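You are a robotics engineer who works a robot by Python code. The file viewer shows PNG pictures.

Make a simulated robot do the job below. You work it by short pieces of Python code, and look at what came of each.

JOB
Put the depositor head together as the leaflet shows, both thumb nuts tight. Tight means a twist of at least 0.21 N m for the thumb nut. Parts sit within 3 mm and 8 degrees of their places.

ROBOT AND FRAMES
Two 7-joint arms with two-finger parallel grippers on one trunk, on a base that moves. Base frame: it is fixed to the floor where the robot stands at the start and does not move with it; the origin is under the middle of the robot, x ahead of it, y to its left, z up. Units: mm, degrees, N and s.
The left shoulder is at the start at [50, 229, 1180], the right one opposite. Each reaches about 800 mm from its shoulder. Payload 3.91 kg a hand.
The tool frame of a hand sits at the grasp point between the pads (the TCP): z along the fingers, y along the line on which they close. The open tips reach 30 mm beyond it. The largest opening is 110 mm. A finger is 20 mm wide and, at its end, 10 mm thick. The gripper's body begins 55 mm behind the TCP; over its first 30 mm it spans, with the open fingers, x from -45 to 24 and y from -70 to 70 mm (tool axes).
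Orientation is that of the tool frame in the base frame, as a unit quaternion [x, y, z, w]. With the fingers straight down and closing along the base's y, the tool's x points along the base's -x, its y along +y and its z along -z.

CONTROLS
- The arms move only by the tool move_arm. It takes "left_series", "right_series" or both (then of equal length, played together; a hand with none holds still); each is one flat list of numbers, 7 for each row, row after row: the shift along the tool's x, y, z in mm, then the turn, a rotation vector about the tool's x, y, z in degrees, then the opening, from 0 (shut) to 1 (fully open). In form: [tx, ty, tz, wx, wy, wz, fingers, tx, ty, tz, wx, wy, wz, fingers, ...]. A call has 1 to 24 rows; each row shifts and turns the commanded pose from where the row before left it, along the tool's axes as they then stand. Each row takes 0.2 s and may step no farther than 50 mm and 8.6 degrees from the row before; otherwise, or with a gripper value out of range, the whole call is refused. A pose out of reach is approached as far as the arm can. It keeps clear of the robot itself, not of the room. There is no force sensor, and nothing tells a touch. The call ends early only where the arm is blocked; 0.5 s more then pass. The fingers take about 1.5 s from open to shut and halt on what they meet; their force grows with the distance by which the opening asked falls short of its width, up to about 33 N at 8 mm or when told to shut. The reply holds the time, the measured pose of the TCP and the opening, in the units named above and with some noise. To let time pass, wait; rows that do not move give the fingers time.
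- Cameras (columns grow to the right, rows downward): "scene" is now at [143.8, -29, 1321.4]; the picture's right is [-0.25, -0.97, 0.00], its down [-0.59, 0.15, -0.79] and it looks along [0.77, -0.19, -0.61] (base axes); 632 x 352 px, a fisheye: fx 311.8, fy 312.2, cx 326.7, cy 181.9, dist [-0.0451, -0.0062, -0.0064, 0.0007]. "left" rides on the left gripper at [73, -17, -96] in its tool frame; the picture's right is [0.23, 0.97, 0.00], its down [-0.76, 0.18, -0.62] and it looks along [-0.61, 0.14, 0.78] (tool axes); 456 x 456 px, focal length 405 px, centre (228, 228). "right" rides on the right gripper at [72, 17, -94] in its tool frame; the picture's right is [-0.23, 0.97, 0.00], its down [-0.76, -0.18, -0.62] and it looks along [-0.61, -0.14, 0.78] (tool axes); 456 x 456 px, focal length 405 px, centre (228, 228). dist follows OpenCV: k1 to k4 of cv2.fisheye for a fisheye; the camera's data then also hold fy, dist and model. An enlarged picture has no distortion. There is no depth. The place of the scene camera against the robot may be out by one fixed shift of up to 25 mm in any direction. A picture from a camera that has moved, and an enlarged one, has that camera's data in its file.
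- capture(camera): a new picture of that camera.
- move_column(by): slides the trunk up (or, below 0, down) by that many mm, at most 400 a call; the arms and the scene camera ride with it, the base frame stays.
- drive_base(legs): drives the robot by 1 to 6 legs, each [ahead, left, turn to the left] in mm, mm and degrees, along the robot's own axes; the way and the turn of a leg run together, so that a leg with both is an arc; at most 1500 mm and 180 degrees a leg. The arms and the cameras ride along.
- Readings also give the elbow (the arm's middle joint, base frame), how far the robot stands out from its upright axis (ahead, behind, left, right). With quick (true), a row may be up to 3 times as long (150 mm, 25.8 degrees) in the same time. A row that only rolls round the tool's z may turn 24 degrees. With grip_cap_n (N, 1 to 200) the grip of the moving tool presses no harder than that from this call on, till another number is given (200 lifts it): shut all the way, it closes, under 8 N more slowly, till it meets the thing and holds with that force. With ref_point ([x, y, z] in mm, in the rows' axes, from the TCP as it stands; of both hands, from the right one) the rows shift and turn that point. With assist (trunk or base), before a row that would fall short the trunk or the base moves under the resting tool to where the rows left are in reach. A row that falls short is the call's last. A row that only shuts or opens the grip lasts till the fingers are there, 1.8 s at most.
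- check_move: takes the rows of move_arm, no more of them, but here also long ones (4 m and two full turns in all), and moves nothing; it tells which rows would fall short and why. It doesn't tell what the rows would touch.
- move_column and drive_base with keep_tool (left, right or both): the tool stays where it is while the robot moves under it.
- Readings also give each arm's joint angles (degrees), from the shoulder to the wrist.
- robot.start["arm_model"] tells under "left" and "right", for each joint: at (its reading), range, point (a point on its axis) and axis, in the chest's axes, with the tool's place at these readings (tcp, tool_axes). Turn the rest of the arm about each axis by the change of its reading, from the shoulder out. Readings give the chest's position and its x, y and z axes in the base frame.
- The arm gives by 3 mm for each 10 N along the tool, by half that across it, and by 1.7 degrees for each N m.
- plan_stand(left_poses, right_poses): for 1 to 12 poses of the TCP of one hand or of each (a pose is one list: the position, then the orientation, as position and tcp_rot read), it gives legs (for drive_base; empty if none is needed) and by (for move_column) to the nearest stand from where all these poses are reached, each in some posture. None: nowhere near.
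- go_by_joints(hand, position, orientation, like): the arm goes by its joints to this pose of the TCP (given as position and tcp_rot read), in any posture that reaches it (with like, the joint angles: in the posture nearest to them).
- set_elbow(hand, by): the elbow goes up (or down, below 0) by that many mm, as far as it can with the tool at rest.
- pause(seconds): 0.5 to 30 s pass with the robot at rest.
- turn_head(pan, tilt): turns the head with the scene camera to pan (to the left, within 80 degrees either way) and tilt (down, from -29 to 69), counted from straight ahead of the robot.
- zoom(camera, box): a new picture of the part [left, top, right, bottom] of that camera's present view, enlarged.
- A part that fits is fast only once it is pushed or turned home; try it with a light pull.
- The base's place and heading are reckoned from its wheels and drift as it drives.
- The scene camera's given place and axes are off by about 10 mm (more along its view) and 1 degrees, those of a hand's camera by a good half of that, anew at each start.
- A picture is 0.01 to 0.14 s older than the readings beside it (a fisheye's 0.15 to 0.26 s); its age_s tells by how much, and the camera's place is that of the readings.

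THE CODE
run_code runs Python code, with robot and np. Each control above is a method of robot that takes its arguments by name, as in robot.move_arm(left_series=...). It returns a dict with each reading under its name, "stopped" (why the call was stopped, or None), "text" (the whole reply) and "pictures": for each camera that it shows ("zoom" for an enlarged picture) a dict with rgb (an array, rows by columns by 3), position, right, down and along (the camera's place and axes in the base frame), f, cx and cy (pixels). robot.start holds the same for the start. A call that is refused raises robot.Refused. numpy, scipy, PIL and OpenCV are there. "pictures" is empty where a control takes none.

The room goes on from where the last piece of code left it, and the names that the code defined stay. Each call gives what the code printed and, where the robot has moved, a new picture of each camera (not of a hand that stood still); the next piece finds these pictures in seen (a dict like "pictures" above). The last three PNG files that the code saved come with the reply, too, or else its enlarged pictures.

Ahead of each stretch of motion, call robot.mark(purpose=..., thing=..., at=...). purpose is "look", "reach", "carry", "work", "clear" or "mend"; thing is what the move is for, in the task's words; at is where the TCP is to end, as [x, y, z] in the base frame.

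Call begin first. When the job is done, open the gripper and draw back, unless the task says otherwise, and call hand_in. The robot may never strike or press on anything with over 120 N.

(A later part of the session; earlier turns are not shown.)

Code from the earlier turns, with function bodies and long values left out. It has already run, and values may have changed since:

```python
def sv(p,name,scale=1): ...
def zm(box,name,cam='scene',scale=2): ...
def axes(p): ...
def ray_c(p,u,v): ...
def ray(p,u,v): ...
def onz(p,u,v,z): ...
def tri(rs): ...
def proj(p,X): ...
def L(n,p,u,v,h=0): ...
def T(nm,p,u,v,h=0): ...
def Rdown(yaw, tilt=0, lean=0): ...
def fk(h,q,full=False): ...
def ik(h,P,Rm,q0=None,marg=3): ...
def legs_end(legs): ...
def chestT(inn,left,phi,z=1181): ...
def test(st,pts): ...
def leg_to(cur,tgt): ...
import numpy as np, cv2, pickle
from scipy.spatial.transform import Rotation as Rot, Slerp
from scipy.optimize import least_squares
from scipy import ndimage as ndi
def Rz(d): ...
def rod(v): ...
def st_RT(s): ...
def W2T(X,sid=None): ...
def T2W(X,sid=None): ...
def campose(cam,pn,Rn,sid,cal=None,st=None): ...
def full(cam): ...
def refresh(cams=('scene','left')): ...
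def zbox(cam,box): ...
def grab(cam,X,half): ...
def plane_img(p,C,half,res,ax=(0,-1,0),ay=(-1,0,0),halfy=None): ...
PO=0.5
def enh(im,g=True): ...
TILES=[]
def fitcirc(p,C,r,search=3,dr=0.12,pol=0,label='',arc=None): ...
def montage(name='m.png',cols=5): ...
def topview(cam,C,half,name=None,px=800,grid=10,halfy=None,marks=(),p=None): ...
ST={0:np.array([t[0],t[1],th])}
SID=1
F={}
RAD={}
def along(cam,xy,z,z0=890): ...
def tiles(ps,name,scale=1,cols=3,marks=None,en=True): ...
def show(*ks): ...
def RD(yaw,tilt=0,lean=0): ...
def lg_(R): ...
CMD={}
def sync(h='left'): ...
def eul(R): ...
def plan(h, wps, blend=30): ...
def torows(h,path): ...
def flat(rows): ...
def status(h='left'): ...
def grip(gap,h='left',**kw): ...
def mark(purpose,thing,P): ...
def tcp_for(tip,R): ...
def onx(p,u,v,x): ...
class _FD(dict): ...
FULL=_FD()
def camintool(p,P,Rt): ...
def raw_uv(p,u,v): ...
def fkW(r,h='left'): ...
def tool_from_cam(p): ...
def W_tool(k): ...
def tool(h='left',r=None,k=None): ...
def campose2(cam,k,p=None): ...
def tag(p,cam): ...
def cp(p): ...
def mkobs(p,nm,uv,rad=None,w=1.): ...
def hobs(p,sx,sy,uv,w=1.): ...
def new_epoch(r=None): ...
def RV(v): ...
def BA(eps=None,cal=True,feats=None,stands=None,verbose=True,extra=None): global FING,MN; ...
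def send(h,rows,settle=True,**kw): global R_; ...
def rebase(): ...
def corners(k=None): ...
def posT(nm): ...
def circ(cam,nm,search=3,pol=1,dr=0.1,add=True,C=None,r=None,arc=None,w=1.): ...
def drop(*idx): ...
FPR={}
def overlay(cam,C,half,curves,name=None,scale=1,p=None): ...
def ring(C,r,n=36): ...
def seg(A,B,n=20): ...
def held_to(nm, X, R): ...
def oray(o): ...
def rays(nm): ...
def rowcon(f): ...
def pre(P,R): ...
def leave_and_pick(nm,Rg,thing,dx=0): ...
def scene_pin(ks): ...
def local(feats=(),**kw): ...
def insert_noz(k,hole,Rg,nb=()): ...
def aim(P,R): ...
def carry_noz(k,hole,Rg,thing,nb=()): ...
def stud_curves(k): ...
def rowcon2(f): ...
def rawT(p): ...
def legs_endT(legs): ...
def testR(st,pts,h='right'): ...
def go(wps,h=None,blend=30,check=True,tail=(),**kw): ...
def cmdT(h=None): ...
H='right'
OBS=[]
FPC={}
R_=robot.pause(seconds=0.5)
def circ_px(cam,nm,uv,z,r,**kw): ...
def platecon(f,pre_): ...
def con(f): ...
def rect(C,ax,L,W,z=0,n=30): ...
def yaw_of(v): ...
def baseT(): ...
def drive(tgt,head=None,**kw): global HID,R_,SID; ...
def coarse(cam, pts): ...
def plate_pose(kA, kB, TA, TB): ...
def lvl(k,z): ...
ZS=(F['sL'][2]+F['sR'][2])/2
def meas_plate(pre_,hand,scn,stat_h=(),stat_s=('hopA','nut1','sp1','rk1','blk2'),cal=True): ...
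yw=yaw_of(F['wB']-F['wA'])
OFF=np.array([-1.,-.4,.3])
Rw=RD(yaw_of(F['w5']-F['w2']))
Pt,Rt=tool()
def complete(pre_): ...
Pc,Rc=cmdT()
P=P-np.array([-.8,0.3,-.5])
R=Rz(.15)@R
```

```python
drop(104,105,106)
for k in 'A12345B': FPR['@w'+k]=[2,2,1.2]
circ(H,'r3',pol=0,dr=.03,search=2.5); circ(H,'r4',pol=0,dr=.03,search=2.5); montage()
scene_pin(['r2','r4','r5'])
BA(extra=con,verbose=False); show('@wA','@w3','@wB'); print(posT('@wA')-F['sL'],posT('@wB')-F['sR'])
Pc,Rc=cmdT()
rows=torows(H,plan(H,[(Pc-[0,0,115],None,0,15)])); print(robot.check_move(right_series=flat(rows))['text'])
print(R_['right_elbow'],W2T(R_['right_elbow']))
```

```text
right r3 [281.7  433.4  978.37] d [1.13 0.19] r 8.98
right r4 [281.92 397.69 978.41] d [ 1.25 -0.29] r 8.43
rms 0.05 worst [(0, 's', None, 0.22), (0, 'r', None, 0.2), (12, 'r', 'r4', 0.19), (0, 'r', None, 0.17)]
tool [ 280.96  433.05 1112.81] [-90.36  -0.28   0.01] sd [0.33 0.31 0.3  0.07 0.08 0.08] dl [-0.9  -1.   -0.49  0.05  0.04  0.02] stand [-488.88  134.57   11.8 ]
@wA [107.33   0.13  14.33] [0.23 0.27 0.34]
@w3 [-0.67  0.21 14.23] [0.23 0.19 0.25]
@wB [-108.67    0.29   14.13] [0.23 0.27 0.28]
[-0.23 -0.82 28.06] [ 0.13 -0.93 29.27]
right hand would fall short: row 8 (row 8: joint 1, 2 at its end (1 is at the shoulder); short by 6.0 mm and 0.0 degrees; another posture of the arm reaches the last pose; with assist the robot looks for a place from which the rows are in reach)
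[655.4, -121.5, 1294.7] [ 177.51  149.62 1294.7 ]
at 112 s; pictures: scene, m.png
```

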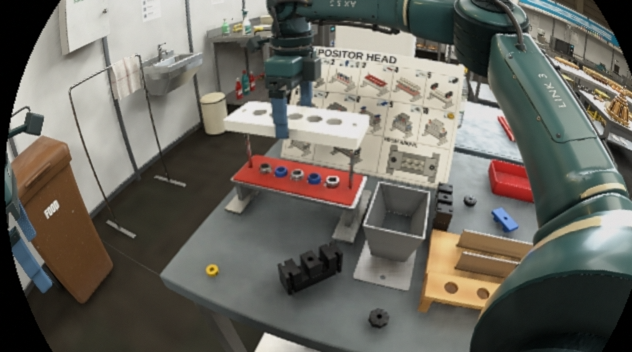

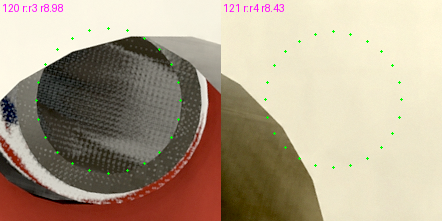

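```python
drop(121)
BA(extra=con,verbose=False); print(posT('@wA')-F['sL'],posT('@wB')-F['sR'])
P,R=aim(*plate_pose('@wA','@wB',lvl('sL',ZS+20+3),lvl('sR',ZS+20+3)))
Pc,Rc=cmdT(); dR=lg_(plate_pose('@wA','@wB',lvl('sL',ZS),lvl('sR',ZS))[1]@tool()[1].T); print(np.degrees(dR)); R=rod(dR*.7)@Rc
go([(P,R,0,3),(P-[0,0,11],R,0,4)],blend=0)
TILES.clear()
meas_plate('@w','234','A1B5',stat_s=('hopA','nut1','sp1','rk1','rk2','blk2','r2','r4'))
TILES.clear(); local(); print(posT('@wA')-F['sL'],posT('@wB')-F['sR'])
overlay('scene',posT('@w3')-[0,0,30],130,[ring(posT('@wA'),4.7,12),ring(posT('@wB'),4.7,12)],'a.png',scale=1.4);
```

```text
rms 0.05 worst [(0, 's', None, 0.21), (0, 'r', None, 0.18), (0, 'r', None, 0.17), (0, 's', None, 0.13)]
tool [ 280.96  433.06 1113.  ] [-90.35  -0.3   -0.01] sd [0.33 0.31 0.31 0.07 0.08 0.08] dl [-0.9  -1.   -0.3   0.02  0.02  0.03] stand [-488.86  134.54   11.8 ]
[-0.24 -0.89 28.11] [ 0.08 -1.   29.35]
[ 0.34  0.01 -0.09]
ep 13 6 rows; meas-cmd [-0.65  0.18 -0.02] [-0.04  0.18 -0.14]
t 114.7 at [ 280.92  434.13 1095.66] ypr [-90.43  -0.06   0.19] gap 95.8 q [-64. 146.  60.  64. -64.  88. -15.] chest z 1180.0 stopped None
right @w2 [ 281.28  469.4  1081.24] d [-0.01  0.02] r 14.44
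right @w3 [ 281.04  433.36 1081.3 ] d [-0. -0.] r 14.44
right @w4 [ 280.78  397.33 1081.36] d [-0.   -0.04] r 14.43
scene @wA [ 283.13  543.09 1081.13] d [1.32 1.73] r 4.65
scene @w1 [ 282.68  506.88 1081.19] d [1.13 1.51] r 14.25
scene @wB [ 280.54  326.19 1081.48] d [0.26 0.82] r 4.66
scene @w5 [ 280.95  362.25 1081.42] d [0.42 0.88] r 14.23
rms 0.03 worst [(13, 's', 'rk2', 0.06), (13, 's', '@wA', 0.06), (13, 's', 'r2', 0.04), (13, 's', '@w1', 0.04)]
tool [ 280.76  434.82 1096.08] [-90.48   0.04   0.19] sd [0.39 0.15 0.23 0.06 0.08 0.07] dl [ 0.36  0.47  0.18  0.06  0.02 -0.03] stand [-488.86  134.54   11.8 ]
[-0.26  0.97 11.82] [-0.4   0.85 11.77]
at 115 s; pictures: scene, right, a.png
```

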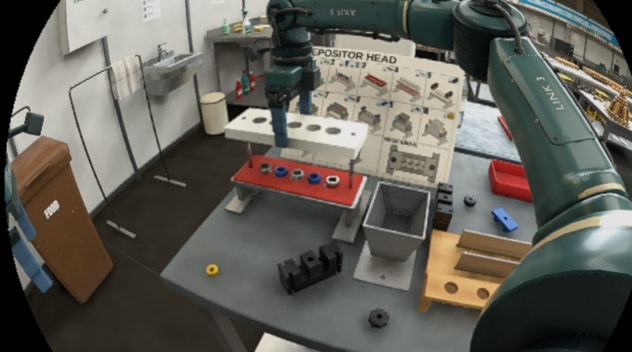

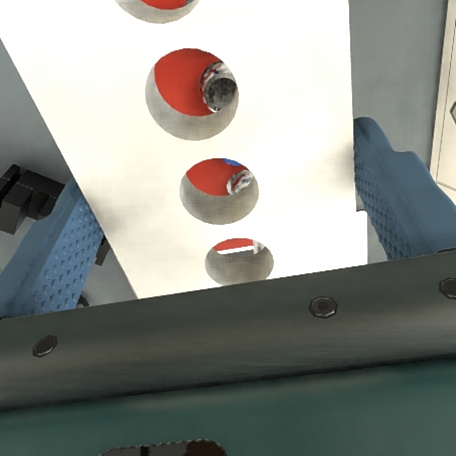

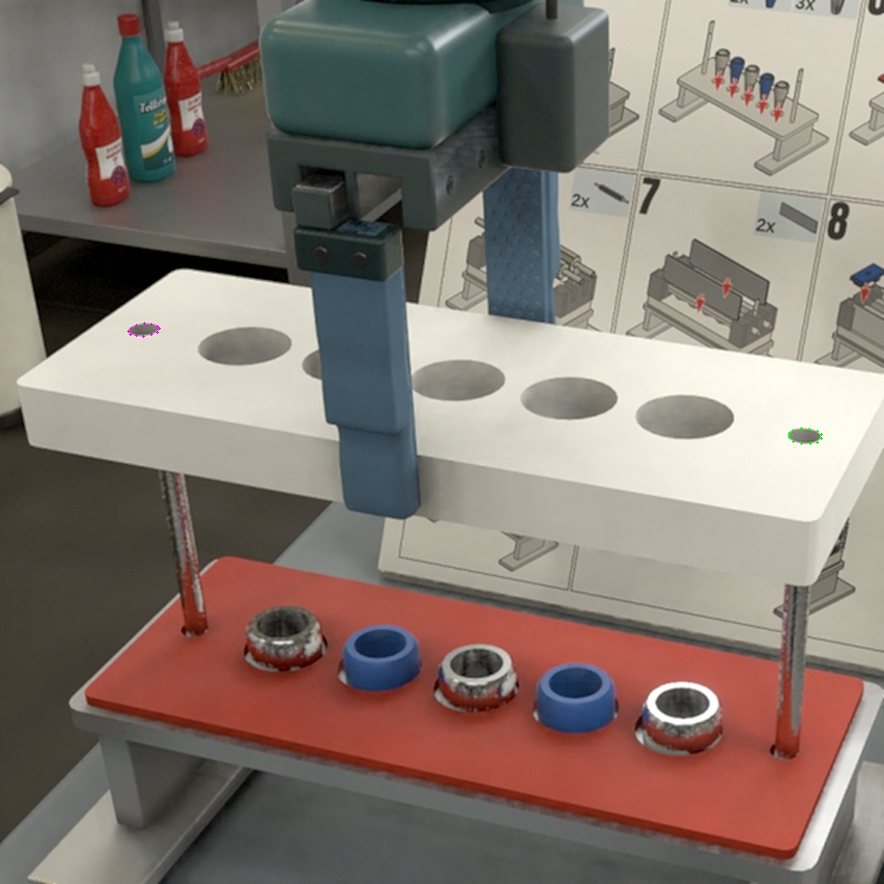

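```python
Pc,Rc=cmdT()
go([(Pc+[0.2,-0.9,-8],None,0,4)],settle=False)
def column(by):
    global R_
    r=robot.move_column(by=by); print('column stopped',r['stopped'],[l for l in r['text'].split('\n') if l.split(':')[0] not in r])
    R_=robot.pause(seconds=0.5)
    for h in CMD: CMD[h]=(CMD[h][0]+[0,0,by],CMD[h][1])
    new_epoch(); status(H); print('meas-cmd',tool()[0]-cmdT()[0])
column(-65)
scene_pin(('hopA','nut1','sp1','rk1','rk2','blk2'))
meas_plate('@w','234','A1B5',stat_s=())
TILES.clear(); local(); print(posT('@wA')-F['sL'],posT('@wB')-F['sR'])
overlay('scene',posT('@w3')-[0,0,20],130,[ring(posT('@wA'),4.7,12),ring(posT('@wB'),4.7,12)],'a.png',scale=1.4);
```

```text
ep 14 3 rows; meas-cmd [-0.35  0.36  0.47] [-0.04  0.19 -0.08]
t 115.8 at [ 281.42  433.4  1088.16] ypr [-90.37  -0.05   0.19] gap 95.8 q [-64. 146.  60.  64. -64.  87. -15.] chest z 1180.0 stopped None
column stopped None []
t 117.6 at [ 281.18  433.01 1022.49] ypr [-90.37  -0.02   0.16] gap 95.8 q [-64. 146.  60.  64. -64.  87. -15.] chest z 1113.5 stopped None
meas-cmd [-0.6  -0.03 -0.2 ]
right @w2 [ 281.5   468.3  1008.09] d [-0.01  0.03] r 14.43
right @w3 [ 281.29  432.26 1008.13] d [-0.01  0.  ] r 14.43
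right @w4 [ 281.08  396.22 1008.16] d [-0.   -0.05] r 14.43
scene @wA [ 284.14  542.29 1008.02] d [2.19 2.03] r 4.73
scene @w1 [ 283.78  505.92 1008.06] d [2.04 1.66] r 14.26
scene @wB [ 282.03  325.13 1008.23] d [1.38 0.87] r 4.73
scene @w5 [ 282.33  361.18 1008.2 ] d [1.46 0.92] r 14.24
rms 0.05 worst [(15, 's', '@wA', 0.1), (15, 's', 'sp1', 0.09), (15, 's', 'blk2', 0.08), (15, 's', '@w1', 0.05)]
tool [ 281.31  433.57 1023.38] [-90.38   0.07   0.14] sd [0.39 0.15 0.27 0.06 0.08 0.07] dl [-0.05  0.54  0.48  0.08 -0.04  0.07] stand [-488.86  134.54   11.8 ]
[  0.12  -0.28 -60.82] [  0.35  -0.39 -60.98]
at 118 s; pictures: scene, right, left, a.png
```

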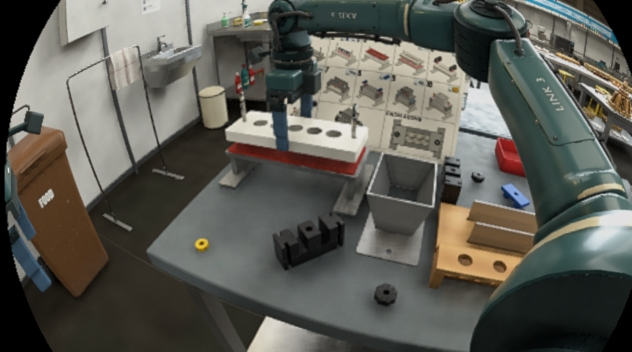

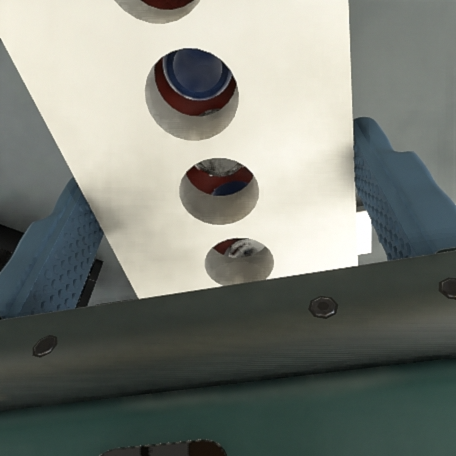

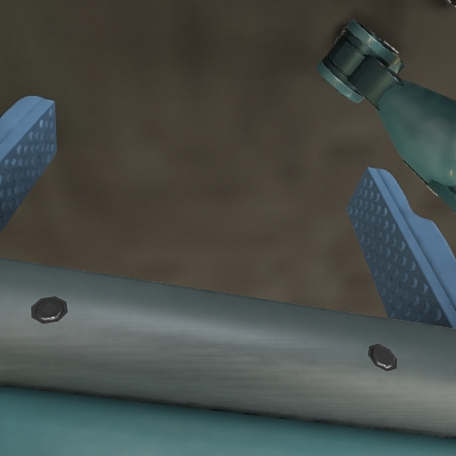

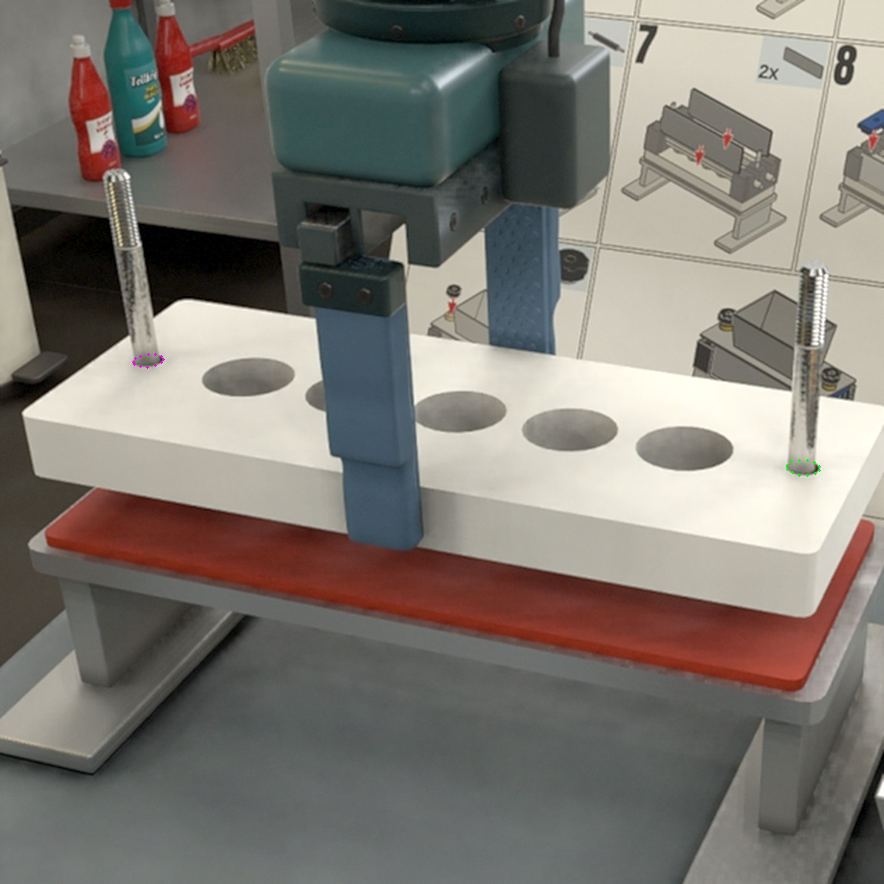

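```python
Pc,Rc=cmdT()
go([(Pc+[-.1,0.2,-22.5],None,0,6)])
meas_plate('@w','234','A1B5',stat_s=('hopA','nut1','sp1','rk1','rk2','blk2'))
TILES.clear(); local(); print(posT('@wA'),posT('@wB'))
assert posT('@w3')[2]<989
mark('clear','white plate',tool()[0]+[0,0,130])
send(H,[[0]*6+[1.]]); status(H)
overlay('scene',F['h3']+[0,0,10],130,[rect(F['h3'],F['h1']-F['h5'],248,96,23),rect(F['h3'],F['h1']-F['h5'],248,96,3)],'a.png',scale=1.4);
```

```text
ep 16 5 rows; meas-cmd [0.22 0.21 1.92] [-0.06 -0.1  -0.08]
t 119.4 at [ 281.9   433.45 1002.11] ypr [-90.36  -0.08  -0.09] gap 95.8 q [-65. 145.  59.  66. -65.  84. -15.] chest z 1113.4 stopped None
right @w2 [282.31 468.73 987.68] d [0.01 0.04] r 14.43
right @w3 [282.09 432.7  987.75] d [-0.01  0.01] r 14.44
right @w4 [281.87 396.65 987.82] d [-0.01 -0.04] r 14.43
scene @wA [283.64 542.12 987.54] d [0.91 1.43] r 4.68
scene @w1 [283.34 505.88 987.61] d [0.82 1.2 ] r 14.30
scene @wB [281.79 325.36 987.97] d [0.34 0.67] r 4.73
scene @w5 [282.11 361.4  987.89] d [0.44 0.71] r 14.30
rms 0.04 worst [(16, 's', '@wA', 0.1), (16, 's', 'sp1', 0.07), (16, 's', 'rk2', 0.06), (16, 's', 'blk2', 0.04)]
tool [ 281.72  434.04 1002.62] [-90.37   0.    -0.11] sd [0.39 0.15 0.28 0.06 0.08 0.07] dl [-0.16  0.    0.82  0.07 -0.03  0.01] stand [-488.86  134.54   11.8 ]
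[282.56 541.29 988.2 ] [281.25 325.29 988.32]
t 121.2 at [ 281.87  432.85 1000.64] ypr [-90.37  -0.08  -0.08] gap 109.5 q [-65. 145.  59.  66. -65.  84. -15.] chest z 1113.4 stopped None
at 121 s; pictures: scene, right, a.png
```

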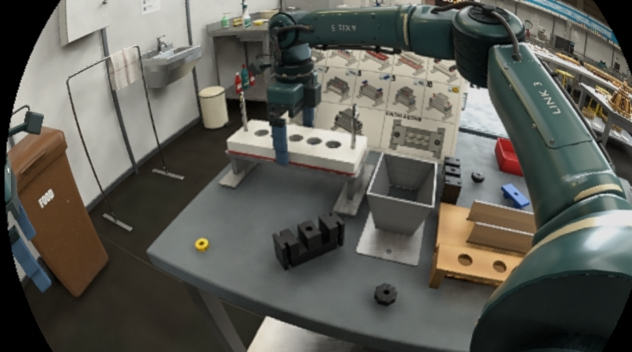

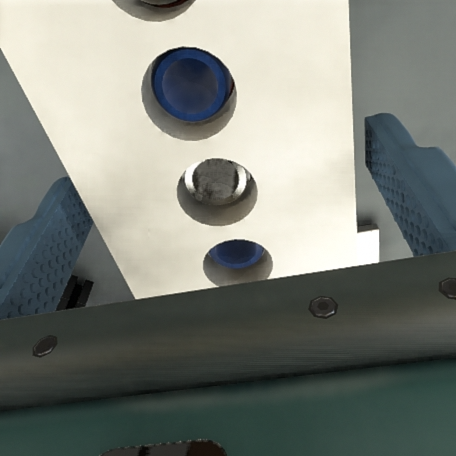

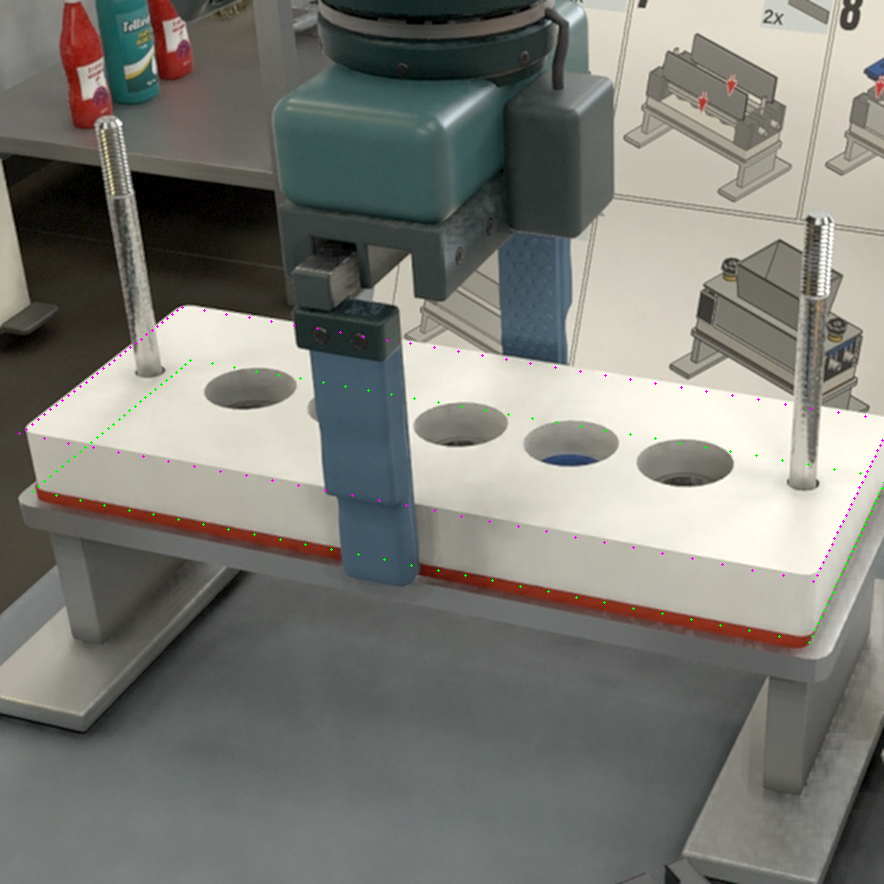

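```python
scene_pin(('hopA','nut1','sp1','rk1','rk2','blk2'))
for k in 'A1245B':
    F['W'+k]=lvl('h3',987.6)+(F['sL']-F['sR'])*[1,1,0]/216*{'A':108,'1':72,'2':36,'3':0,'4':-36,'5':-72,'B':-108}[k]; RAD['W'+k]=4.7 if k in 'AB' else 14.35
local()
def block_curves(C,yaw,L=96,W=32,Hh=46):
    ax=np.array([np.cos(np.radians(yaw)),np.sin(np.radians(yaw)),0])
    return [rect(C,ax,L,W),rect(C,ax,L,W,-Hh),rect(C,ax,24,W,n=8)]
topview('scene',F['blk1'],60,px=600,grid=10); topview('scene',F['blk2'],60,px=600,grid=10); montage('a.png')
def chest_now():
    R,t=st_RT(ST[SID]); return R@np.array(R_['chest position'])+t, R@np.array(R_['chest axes']).T
def ikT(P,R,q0,dz=0,h=None):
    c,Rc=chest_now(); return ik(h or H,Rc.T@(np.array(P)-c-[0,0,dz]),Rc.T@R,q0=q0)
def simj(qa,qb,dz=0):
    c,Rc=chest_now()
    for s in np.linspace(0,1,9):
        P,Rm,pts=fk(H,qa+(qb-qa)*s,True); print('%.2f'%s,(Rc@P+c+[0,0,dz]).round(),eul(Rc@Rm).round(),'elbow',(Rc@pts[3]+c+[0,0,dz]).round())
qa,err=ikT([255,380,1140],RD(-80),R_['right_joint angles'],dz=65); print(qa,err)
qb,err=ikT([300,138,1110],RD(0),[85,66,-84,86,-93,89,-118],dz=65); print(qb,err)
simj(qa,qb,65)
```

```text
rms 0.03 worst [(17, 's', 'nut1', 0.05), (17, 's', 'rk2', 0.04), (17, 's', 'hopA', 0.04), (17, 's', 'sp1', 0.03)]
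tool [ 281.87  432.89 1000.6 ] [-90.39  -0.03  -0.09] sd [0.56 0.56 0.55 0.08 0.08 0.08] dl [-0.04  0.16  0.    0.04 -0.01 -0.01] stand [-488.86  134.54   11.8 ]
[-48.48 139.35  50.79  78.92 -58.62  87.74 -22.33] 4.9092430521710896e-05
[ 119.51   87.14  -98.32  100.74  -84.39  110.48 -114.7 ] 8.855862364587916e-05
0.00 [ 255.  380. 1140.] [-80.   0.   0.] elbow [ 174.   90. 1331.]
0.12 [ 318.  271. 1202.] [-81.  -3.  -9.] elbow [ 149.   12. 1364.]
0.25 [ 345.  158. 1228.] [-82.  -4. -11.] elbow [ 122.  -63. 1362.]
0.38 [ 348.   69. 1212.] [-79.  -3.  -8.] elbow [ 103. -123. 1331.]
0.50 [ 339.   24. 1169.] [-70.   1.  -4.] elbow [  96. -160. 1283.]
0.62 [ 328.   25. 1123.] [-57.   5.  -2.] elbow [ 103. -171. 1233.]
0.75 [ 317.   58. 1094.] [-39.   8.  -2.] elbow [ 122. -160. 1196.]
0.88 [ 308.  102. 1090.] [-19.   6.  -3.] elbow [ 146. -135. 1182.]
1.00 [ 300.  138. 1110.] [ 0.  0. -0.] elbow [ 165. -108. 1193.]
at 121 s; pictures: a.png
```

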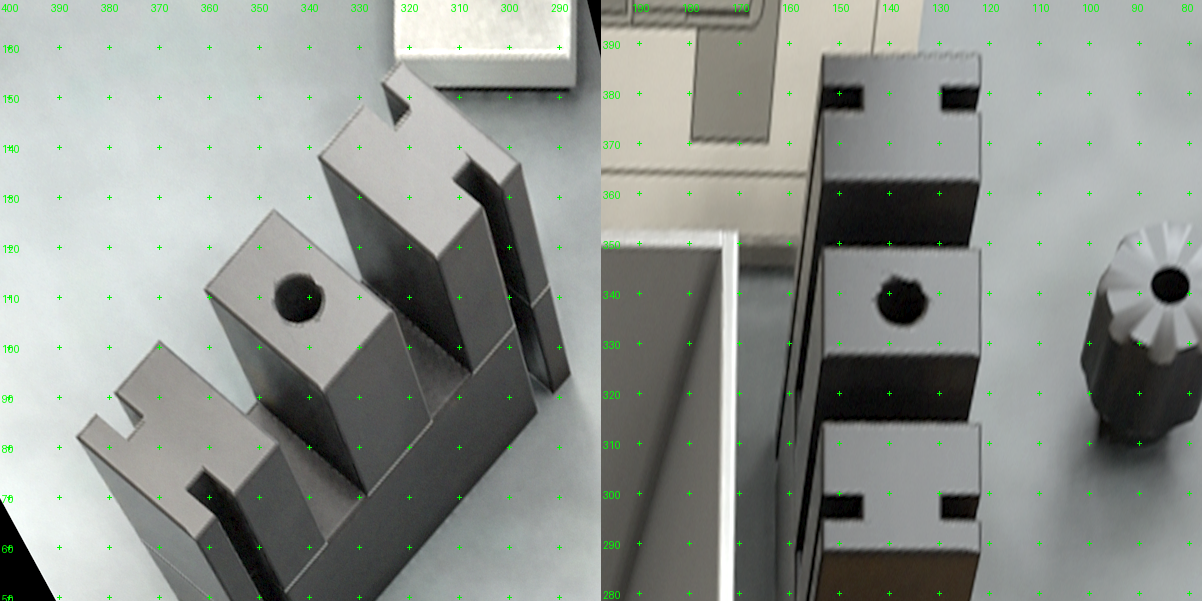

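```python
r=robot.move_column(by=65); R_=r
for h in CMD: CMD[h]=(CMD[h][0]+[0,0,65],CMD[h][1])
Pc,Rc=cmdT()
go([(Pc+[-4,-4,45],None,100),([262,405,1140],RD(-85),70)],settle=False)
def joints(P,R,like,h=None):
    global R_
    h=h or H; Rs=st_RT(ST[SID])[0]
    r=robot.go_by_joints(hand=h,position=[float(x) for x in T2W(P)],orientation=[float(x) for x in Rot.from_matrix(Rs.T@R).as_quat()],like=[float(x) for x in like])
    print('stopped',r['stopped'],[l for l in r['text'].split('\n') if l.split(':')[0] not in r])
    R_=robot.pause(seconds=0.5); CMD[h]=(T2W(P),Rs.T@R); new_epoch(); status(h); print('meas-cmd',tool()[0]-cmdT()[0])
Pj=np.array([295,138,1100.])
qb,err=ikT(Pj,RD(0),[90,75,-84,95,-93,100,-118]); print(qb)
simj(np.array(R_['right_joint angles']),qb)
mark('reach','far black block',F['blk2']+[0,0,12])
joints(Pj,RD(0),qb)
```

```text
ep 18 3 rows; meas-cmd [0.16 0.5  1.96] [ 0.18 -0.33 -0.28]
t 123.6 at [ 262.16  405.5  1141.96] ypr [-85.28   0.15  -0.34] gap 70.2 q [-55. 142.  59.  72. -63.  91. -17.] chest z 1175.7 stopped None
[ 103.37   88.1   -82.62  102.72  -84.77  110.11 -113.63]
0.00 [ 263.  406. 1140.] [-85.   0.  -0.] elbow [ 180.  116. 1312.]
0.12 [ 324.  301. 1206.] [-85.  -4. -10.] elbow [ 160.   42. 1354.]
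0.25 [ 354.  188. 1240.] [-84.  -6. -13.] elbow [ 136.  -33. 1362.]
0.38 [ 359.   91. 1233.] [-81.  -7. -11.] elbow [ 115.  -98. 1341.]
0.50 [ 350.   34. 1194.] [-73.  -4.  -6.] elbow [ 104. -143. 1300.]
0.62 [ 337.   22. 1145.] [-60.   0.  -2.] elbow [ 106. -164. 1251.]
0.75 [ 324.   47. 1107.] [-42.   4.  -1.] elbow [ 121. -161. 1209.]
0.88 [ 309.   92. 1091.] [-21.   4.  -1.] elbow [ 143. -140. 1185.]
1.00 [ 295.  138. 1100.] [ 0. -0. -0.] elbow [ 164. -112. 1185.]
stopped None []
t 129.6 at [ 295.19  137.49 1099.73] ypr [-0.22  0.05  0.02] gap 70.2 q [  71.   88.  -50.  103.  -86.  110. -114.] chest z 1180.1 stopped None
meas-cmd [ 0.19 -0.51 -0.27]
at 130 s; pictures: scene, right, left
```

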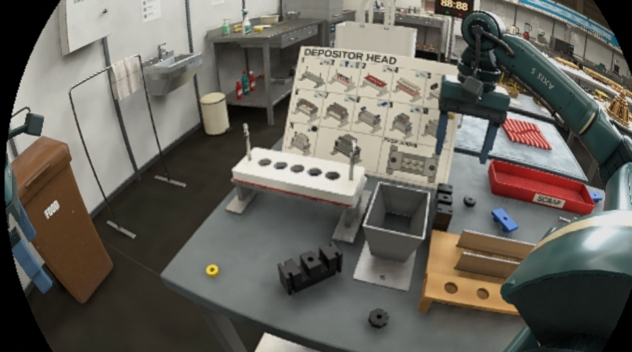

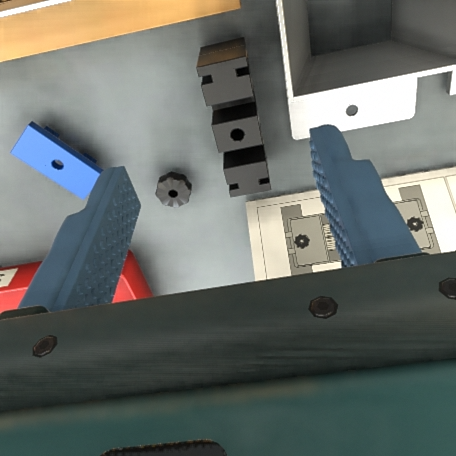

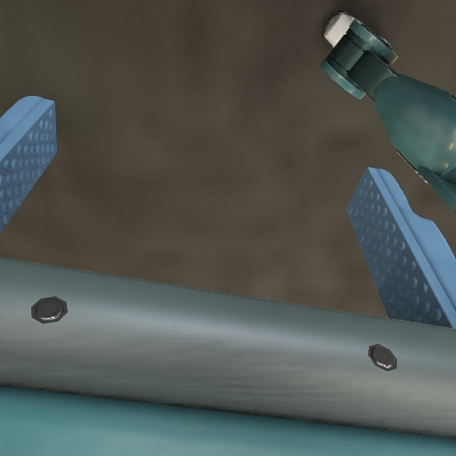

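```python
lib6=r'''
def edgefit(pics,model,x0,sd0,wins=(2.5,1.2,.6),step=1.5,draw=True,scale=1,verbose=True):
    # pics: list of pictures; model(x,pic)-> list of (A,B) segments in the table frame
    x=np.array(x0,float); x0=x.copy(); sd0=np.array(sd0,float); Q=[cp(p) for p in pics]; G=[]
    for p in pics:
        g=ndi.gaussian_filter(np.sqrt(p['rgb'].astype(float)+2),(1.,1.,0)); G.append(np.gradient(g,axis=(0,1)))
    def pts(x,i,ns=None):
        sg=model(x,pics[i]); ns=ns or [max(2,int(np.linalg.norm(np.subtract(s[1],s[0]))/step)) for s in sg]
        X=np.concatenate([np.array(s[0])+np.outer((np.arange(n)+.5)/n,np.subtract(s[1],s[0])) for s,n in zip(sg,ns)])
        T=np.concatenate([np.tile(np.subtract(s[1],s[0])/np.linalg.norm(np.subtract(s[1],s[0])),(n,1)) for s,n in zip(sg,ns)])
        return X,T,ns
    for w in wins:
        data=[]
        for i,q in enumerate(Q):
            X,T,ns=pts(x,i); uv=proj(q,X); tg=proj(q,X+T*.1)-uv; tg/=np.linalg.norm(tg,axis=1,keepdims=True); nr=np.c_[-tg[:,1],tg[:,0]]
            ppm=q['f']/((X-q['position'])@q['along']); t=np.linspace(-1,1,61)[None]*(np.maximum(w*ppm,2.5))[:,None]
            px=uv[:,0:1]+t*nr[:,0:1]-PO; py=uv[:,1:2]+t*nr[:,1:2]-PO; gy,gx=G[i]
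            d=sum(np.abs(ndi.map_coordinates(gx[...,c],[py,px],order=1)*nr[:,0:1]+ndi.map_coordinates(gy[...,c],[py,px],order=1)*nr[:,1:2]) for c in range(3))
            k=d.argmax(1); m=d.max(1); Hh,Ww=gx.shape[:2]
            ok=(k>0)&(k<60)&(m>0.25)&(px.min(1)>1)&(px.max(1)<Ww-2)&(py.min(1)>1)&(py.max(1)<Hh-2)
            data.append((ns,ok,uv+nr*t[np.arange(len(k)),k][:,None],nr,ppm))
        def res(x):
            out=[]
            for i,(ns,ok,tgt,nr,ppm) in enumerate(data):
                X,_,_=pts(x,i,ns); r=(((proj(Q[i],X)-tgt)*nr).sum(1)/ppm)[ok]/.15
                c=max(1.,w/.15/4); out.append(np.sign(r)*c*np.sqrt(np.log1p((r/c)**2))*.5)
            return np.r_[np.concatenate(out),(x-x0)/sd0]
        s=least_squares(res,x,x_scale=np.minimum(sd0,1)); x=s.x
    sd=np.sqrt(np.diag(np.linalg.inv(s.jac.T@s.jac)))
    if verbose: print('edgefit',x.round(2),'sd',sd.round(2),'n',[(int(d[1].sum()),len(d[1])) for d in data],'med %.2f'%(np.median(np.abs(s.fun[:-len(x)]))*.3))
    if draw:
        for i,p in enumerate(pics): overlay(None,None,None,[pts(x,i)[0]],p=p,scale=scale)
    return x
def frame(x):
    # x,y,z,yaw,(pitch about the body's y, roll about its x)
    return np.array(x[:3],float),Rot.from_euler('ZYX',[x[3],x[4],x[5]],degrees=True).as_matrix()
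def place(segs,x):
    C,R=frame(x); return [(C+R@np.array(a,float),C+R@np.array(b,float)) for a,b in segs]
def block_segs(L=99,W=31,a=10.5,b=24.5,s0=38.5,s1=43.5,sd=8,post=True):
    S=[]; h=W/2
    for sg in(-1,1):
        if post: S+=[((-a,sg*h,0),(a,sg*h,0))]
        S+=[((sg*a,-h,0),(sg*a,h,0)),((sg*b,-h,0),(sg*b,h,0)),((sg*L/2,-h,0),(sg*L/2,h,0))]
        for t in(-1,1):
            S+=[((sg*b,t*h,0),(sg*s0,t*h,0)),((sg*s1,t*h,0),(sg*L/2,t*h,0)),((sg*s0,t*h,0),(sg*s0,t*(h-sd),0)),((sg*s1,t*h,0),(sg*s1,t*(h-sd),0)),((sg*s0,t*(h-sd),0),(sg*s1,t*(h-sd),0))]
    return S
'''
open('lib6.py','w').write(lib6); exec(lib6)
RAD.update(cap1=4.72,nut2=4.25,hopB=4.76); F['hopB']=F['hopA']+[216,0,0]
F['nut2']=onz(cp(FULL[H]),172,192,917.3); F['cap1']=onz(cp(FULL[H]),57,164,917.4)
for k in['blk2','nut2','cap1','hopB']: circ(H,k,dr=.08,search=3.5)
for k in['nut2','cap1','WA','W1','W5','WB']: circ('scene',k,dr=.08,search=3.5,pol=0)
scene_pin(('hopA','nut1','sp1','rk1','rk2','blk2','blk1')); montage('m.png',cols=10)
def con(f): return platecon(f,'g')+platecon(f,'w')+platecon(f,'@g')+platecon(f,'@w')+platecon(f,'W')+([(np.linalg.norm(f['hopA']-f['hopB'])-216)/.1,(f['hopA'][2]-f['hopB'][2])/.1] if 'hopB' in f and 'hopA' in f else [])
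BA(extra=con); show('blk2','nut2','cap1','hopA','hopB','WA','WB','blk1')
pics=[grab(H,F['blk2'],58),grab('scene',F['blk2'],50)]
xb=edgefit(pics,lambda x,p:place(block_segs(*x[6:]),x),[*F['blk2'],0,0,0,99,31,10.5,24.5,38.5,43.5,8],[1,1,1,2,.01,.01,1,1,1,1,1,1,1],wins=(1.5,.8,.5)); montage('a.png')
```

```text
right blk2 [338.65 137.05 947.68] d [-0.08 -0.66] r 4.80
right nut2 [393.79  69.23 917.3 ] d [1.9  0.42] r 4.32
right cap1 [346.06 -14.36 917.4 ] d [0.68 0.11] r 4.84
right hopB [358.91 224.52 903.07] d [ 0.15 -3.63] r 4.86
scene nut2 [392.95  70.14 917.3 ] d [1.05 1.33] r 4.00
scene cap1 [348.62 -13.48 917.4 ] d [3.24 0.99] r 4.71
scene WA [282.96 541.6  987.6 ] d [1.   0.46] r 4.71
scene W1 [282.86 505.53 987.6 ] d [1.16 0.37] r 14.32
scene W5 [282.11 361.3  987.6 ] d [1.46 0.06] r 14.33
scene WB [281.94 325.29 987.6 ] d [1.55 0.04] r 4.76
rms 0.04 worst [(0, 's', None, 0.2), (0, 'r', None, 0.18), (0, 's', None, 0.13), (0, 'r', 'gB', 0.13)]
left [  0.3    0.12  -0.67   5.14   4.62 -14.59] [0.06 0.07 0.06 0.25 0.28 0.22] 
scene [-0.16  0.61 -0.01  3.98  5.55 -6.08] [0.08 0.07 0.06 0.7  0.71 0.42] 
fing [ 9.67  0.73 30.05] mn [-0.26 -0.49  0.44 -0.1   0.05 -0.07]
tool [ 295.28  138.02 1099.58] [-0.21  0.08 -0.01] sd [0.4  0.34 0.47 0.08 0.08 0.08] dl [-0.02  0.71  0.08  0.02 -0.04  0.04] stand [-488.8   134.67   11.81]
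blk2 [338.56 137.7  947.8 ] [0.32 0.16 0.34]
nut2 [394.14  69.78 916.53] [0.67 0.33 0.79]
cap1 [344.64 -11.65 920.58] [0.65 0.47 0.7 ]
hopA [142.78 228.14 903.05] [0.22 0.11 0.3 ]
hopB [358.77 225.16 903.05] [0.24 0.31 0.32]
WA [282.48 541.32 987.85] [0.63 0.34 0.64]
WB [281.57 325.32 987.85] [0.87 0.32 0.67]
blk1 [109.5  342.22 948.47] [0.28 0.21 0.39]
edgefit [338.71 137.34 947.6   -0.08   0.    -0.    99.24  31.46  10.75  24.26  38.45  43.45   7.93] sd [0.06 0.03 0.06 0.06 0.01 0.01 0.13 0.07 0.05 0.05 0.08 0.1  0.1 ] n [(246, 258), (252, 258)] med 0.08
at 130 s; pictures: a.png
```

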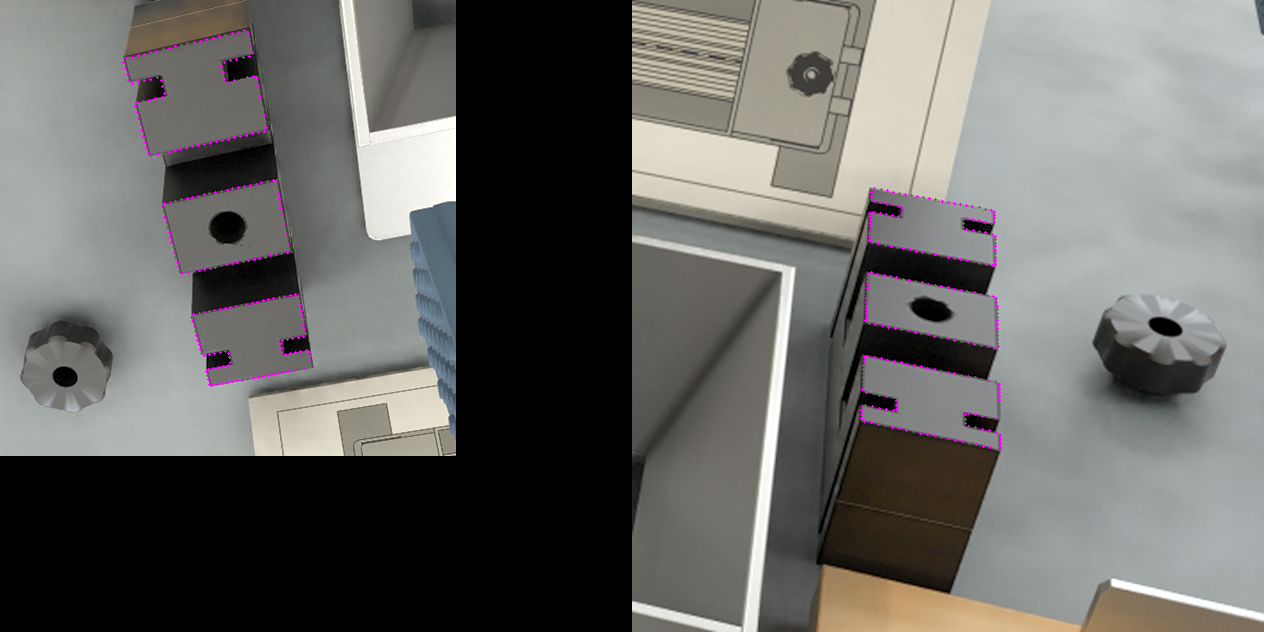

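```python
BD=xb[6:].copy()
Cb=np.array([338.65,137.45,947.8]); Rb=RD(-0.08)
P,R=aim(tcp_for(Cb+[0,0,-20],Rb),Rb)
go([(P+[0,0,85],R,48,35),(P+[0,0,12],R,48,25),(P,R,48,10)],blend=20,tail=[0])
Pt,Rt=tool(); F['@b']=Rt.T@(Cb-Pt); RAD['@b']=4.75; FPR['@b']=[2,2,.6]
circ(H,'@b',dr=.06,search=2.5); circ(H,'nut2',dr=.06,search=2.5,add=False)
def vis_block(x,p):
    S=block_segs(*BD,post=False)
    return place(S,x)
ph=grab(H,Cb,62)
xb=edgefit([ph],lambda x,p:place([s for s in block_segs(*BD,post=False) if max(s[0][0],s[1][0])<40],x),[*Cb,-.08,0,0],[2,2,1,2,.01,.01],wins=(2.,1,.5),scale=1.4); montage('a.png')
```

```text
ep 20 9 rows; meas-cmd [-0.32  0.73 -0.59] [ 0.01  0.04 -0.1 ]
t 132.8 at [338.1  138.44 957.63] ypr [-0.18  0.04 -0.01] gap 31.6 q [  56.   87.  -60.   95.  -92.   86. -121.] chest z 1180.1 stopped None
right @b [338.12 138.73 947.8 ] d [-0.53  1.28] r 4.76
right nut2 [396.73  72.25 916.53] d [2.59 2.47] r 4.40
edgefit [337.97 138.69 948.19  -0.29   0.    -0.  ] sd [0.11 0.09 0.18 0.12 0.01 0.01] n [(167, 180)] med 0.13
at 133 s; pictures: scene, right, a.png
```

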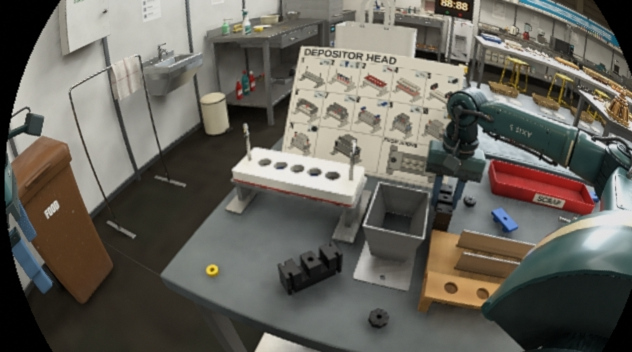

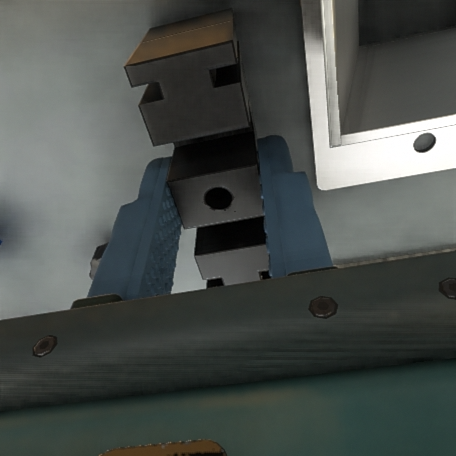

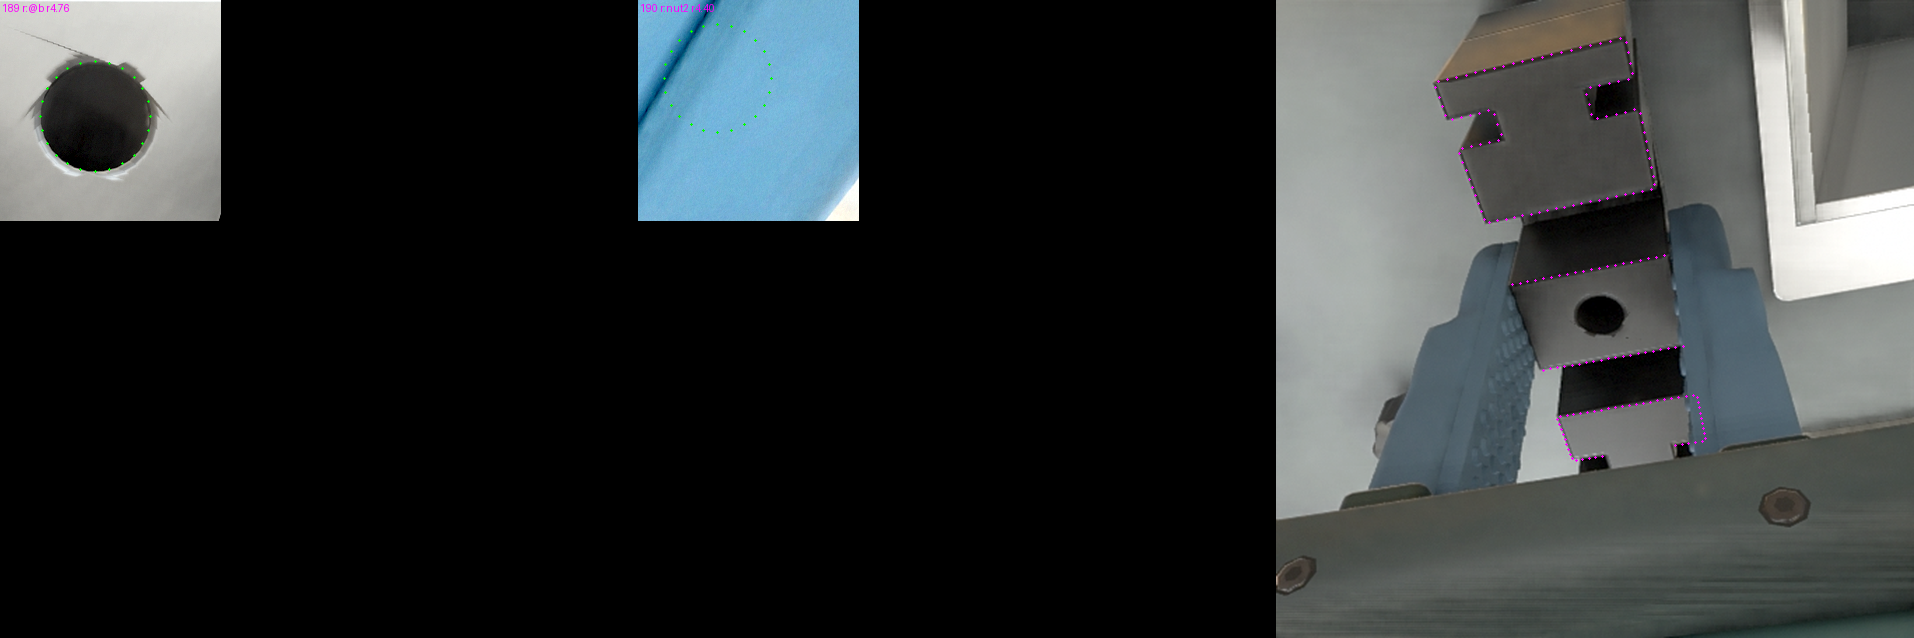

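```python
def hold(x):
    C,R=frame(x); Pt,Rt=tool(); return Rt.T@(C-Pt),Rt.T@R
def held_x(HB):
    Pt,Rt=tool(); R=Rt@HB[1]; return np.r_[Pt+Rt@HB[0],Rot.from_matrix(R).as_euler('ZYX',degrees=True)]
def tool_for(HB,x):
    C,R=frame(x); Rt=R@HB[1].T; return C-Rt@HB[0],Rt
xb[:3]=[338.1,138.71,947.95]
HB=hold(xb); F['@b']=HB[0].copy(); print(HB[0])
YA=yaw_of(F['sL']-F['sR'])-90; print(YA)
for k in ['WA','W1','W5','WB']: FPC[k]=F[k].copy(); FPR[k]=[.3,.3,.3]
for k,p_ in dict(W2=36,W3=0,W4=-36).items(): F[k]=(F['WA']+F['WB'])/2+(F['WA']-F['WB'])/216*p_; RAD[k]=14.43; FPC[k]=F[k].copy(); FPR[k]=[.3,.3,.3]
P,R=tool_for(HB,[*lvl('sR',ZS+48+8),YA,0,0]); P=P-[-.5,.3,0]
Pc,Rc=cmdT()
mark('carry','far black block',lvl('sR',1046))
go([(Pc+[0,0,100],None,0,32),([305,235,1135],R),(P+[2,-10,12],R,0,30),(P,R,0,10)],blend=35)
circ(H,'@b',dr=.06,search=1.5); circ(H,'W5',dr=.04,search=3,pol=0)
scene_pin(('hopA','nut1','sp1','rk1','rk2','blk1','W1','W3','W5')); local(); montage('m.png')
x=held_x(HB); print(x)
def block_scene(x,p):
    S=[s for s in block_segs(*BD,post=False) if max(s[0][0],s[1][0])<-20]; L,W=BD[:2]
    S+=[((-L/2,t*W/2,0),(-L/2,t*W/2,-48)) for t in(-1,1)]+[((-L/2,-W/2,-48),(-L/2,W/2,-48)),((-L/2,-W/2,-48),(-10,-W/2,-48))]
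    return place(S,x)
ps=grab('scene',x[:3]-[15,0,30],60)
xs=edgefit([ps],block_scene,x,[1,1,1,.3,.3,.3],wins=(2,1,.6),scale=1.3); print(xs[:3]-F['sR']); montage('a.png')
```

```text
[-0.    0.27  9.68]
-0.4163588819648396
ep 21 12 rows; meas-cmd [0.37 0.64 0.34] [-0.06  0.01  0.12]
t 136.2 at [ 281.3   325.3  1135.94] ypr [-0.18  0.04  0.05] gap 31.6 q [ 103.   56.  -82.   83.  -84.  109. -100.] chest z 1179.5 stopped None
right @b [ 281.18  325.6  1126.26] d [-0.11  0.03] r 4.76
right W5 [281.28 360.35 987.85] d [-0.44 -0.97] r 14.44
rms 0.04 worst [(21, 'r', '@b', 0.1), (21, 's', 'rk1', 0.04), (21, 'r', 'W5', 0.03), (21, 's', 'rk2', 0.03)]
tool [ 281.64  326.09 1136.06] [-0.21  0.04 -0.  ] sd [0.26 0.21 0.53 0.08 0.08 0.08] dl [ 0.51  1.09 -0.14 -0.   -0.08  0.04] stand [-488.8   134.67   11.81]
[ 281.64  326.37 1126.38   -0.32   -0.     -0.01]
edgefit [ 280.81  325.87 1125.77   -0.2     0.1    -0.2 ] sd [0.53 0.18 0.31 0.18 0.17 0.13] n [(195, 200)] med 0.09
[ 0.38  0.63 55.83]
at 136 s; pictures: scene, right, m.png, a.png
```

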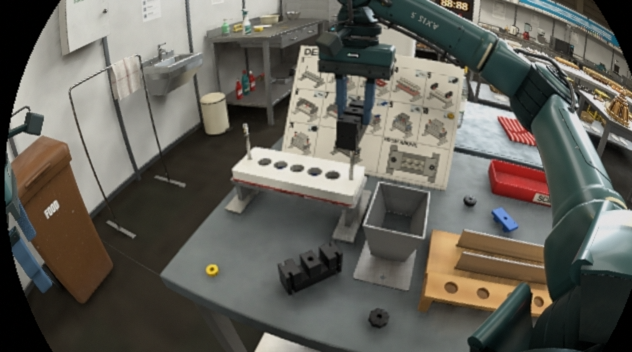

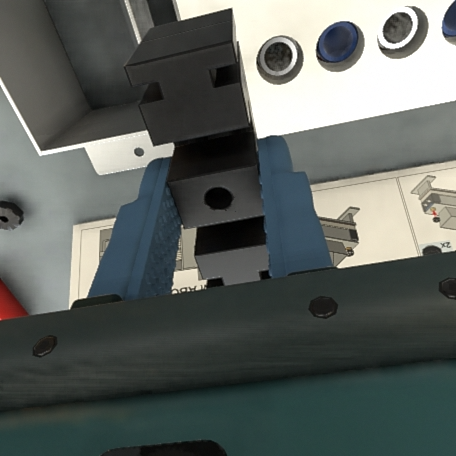

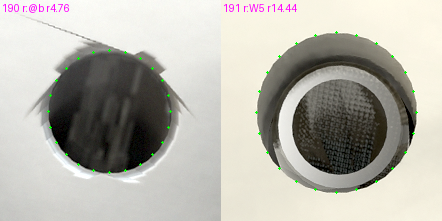

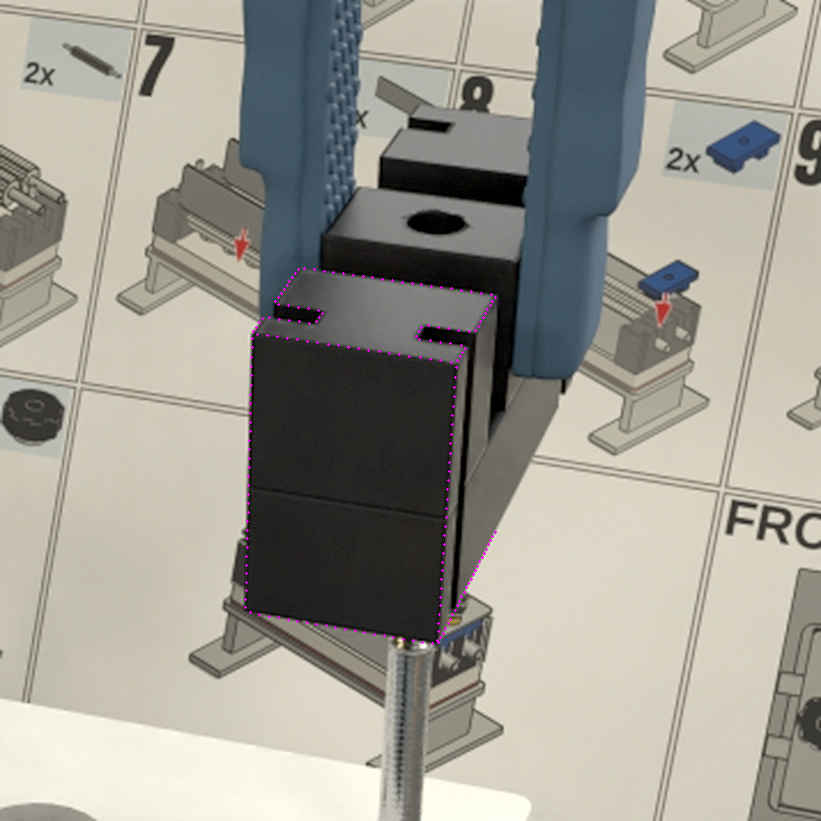

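```python
Pc,Rc=cmdT(); P=Pc+[-.7,-.8,-5]
go([(P,Rz(-.1)@Rc,0,3),(P-[0,0,14],None,0,5)],blend=0)
circ(H,'@b',dr=.06,search=1.5); circ(H,'W5',dr=.04,search=3,pol=0); circ(H,'W4',dr=.04,search=3,pol=0); circ('scene','@b',dr=.06,search=2)
scene_pin(('hopA','nut1','sp1','rk1','rk2','blk1','W1','W3','W5')); local(); TILES.clear()
x=held_x(HB); print(x[:3]-F['sR'],x[3:])
ps=grab('scene',x[:3]-[15,0,30],60)
xs=edgefit([ps],block_scene,x,[1,1,1,.3,.3,.3],wins=(2,1,.6)); print(xs[:3]-F['sR']); montage('a.png')
```

```text
ep 22 6 rows; meas-cmd [0.53 0.54 1.46] [ 0.31 -0.02  0.37]
t 138.1 at [ 280.75  324.4  1118.06] ypr [-0.03  0.02 -0.32] gap 31.6 q [101.  57. -82.  86. -85. 107. -99.] chest z 1179.5 stopped None
right @b [ 280.64  324.77 1108.39] d [-0.12  0.04] r 4.76
right W5 [281.7  361.74 987.85] d [-0.02  0.42] r 14.48
right W4 [281.87 397.95 987.85] d [-0.    0.63] r 14.48
scene @b [ 278.15  323.44 1108.39] d [-2.6  -1.29] r 4.58
rms 0.07 worst [(22, 's', '@b', 0.17), (22, 'r', '@b', 0.1), (22, 's', 'blk1', 0.07), (22, 's', 'rk2', 0.06)]
tool [ 281.11  323.95 1116.81] [-0.09  0.02 -0.36] sd [0.23 0.14 0.23 0.06 0.07 0.08] dl [-0.55 -0.3  -0.79  0.02 -0.01 -0.08] stand [-488.8   134.67   11.81]
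[ 0.68 -0.95 37.19] [-0.2  -0.01  0.35]
edgefit [ 280.1   324.08 1107.48   -0.13    0.13    0.06] sd [0.53 0.19 0.33 0.19 0.17 0.13] n [(191, 202)] med 0.10
[-0.32 -1.15 37.54]
at 138 s; pictures: scene, right, a.png
```

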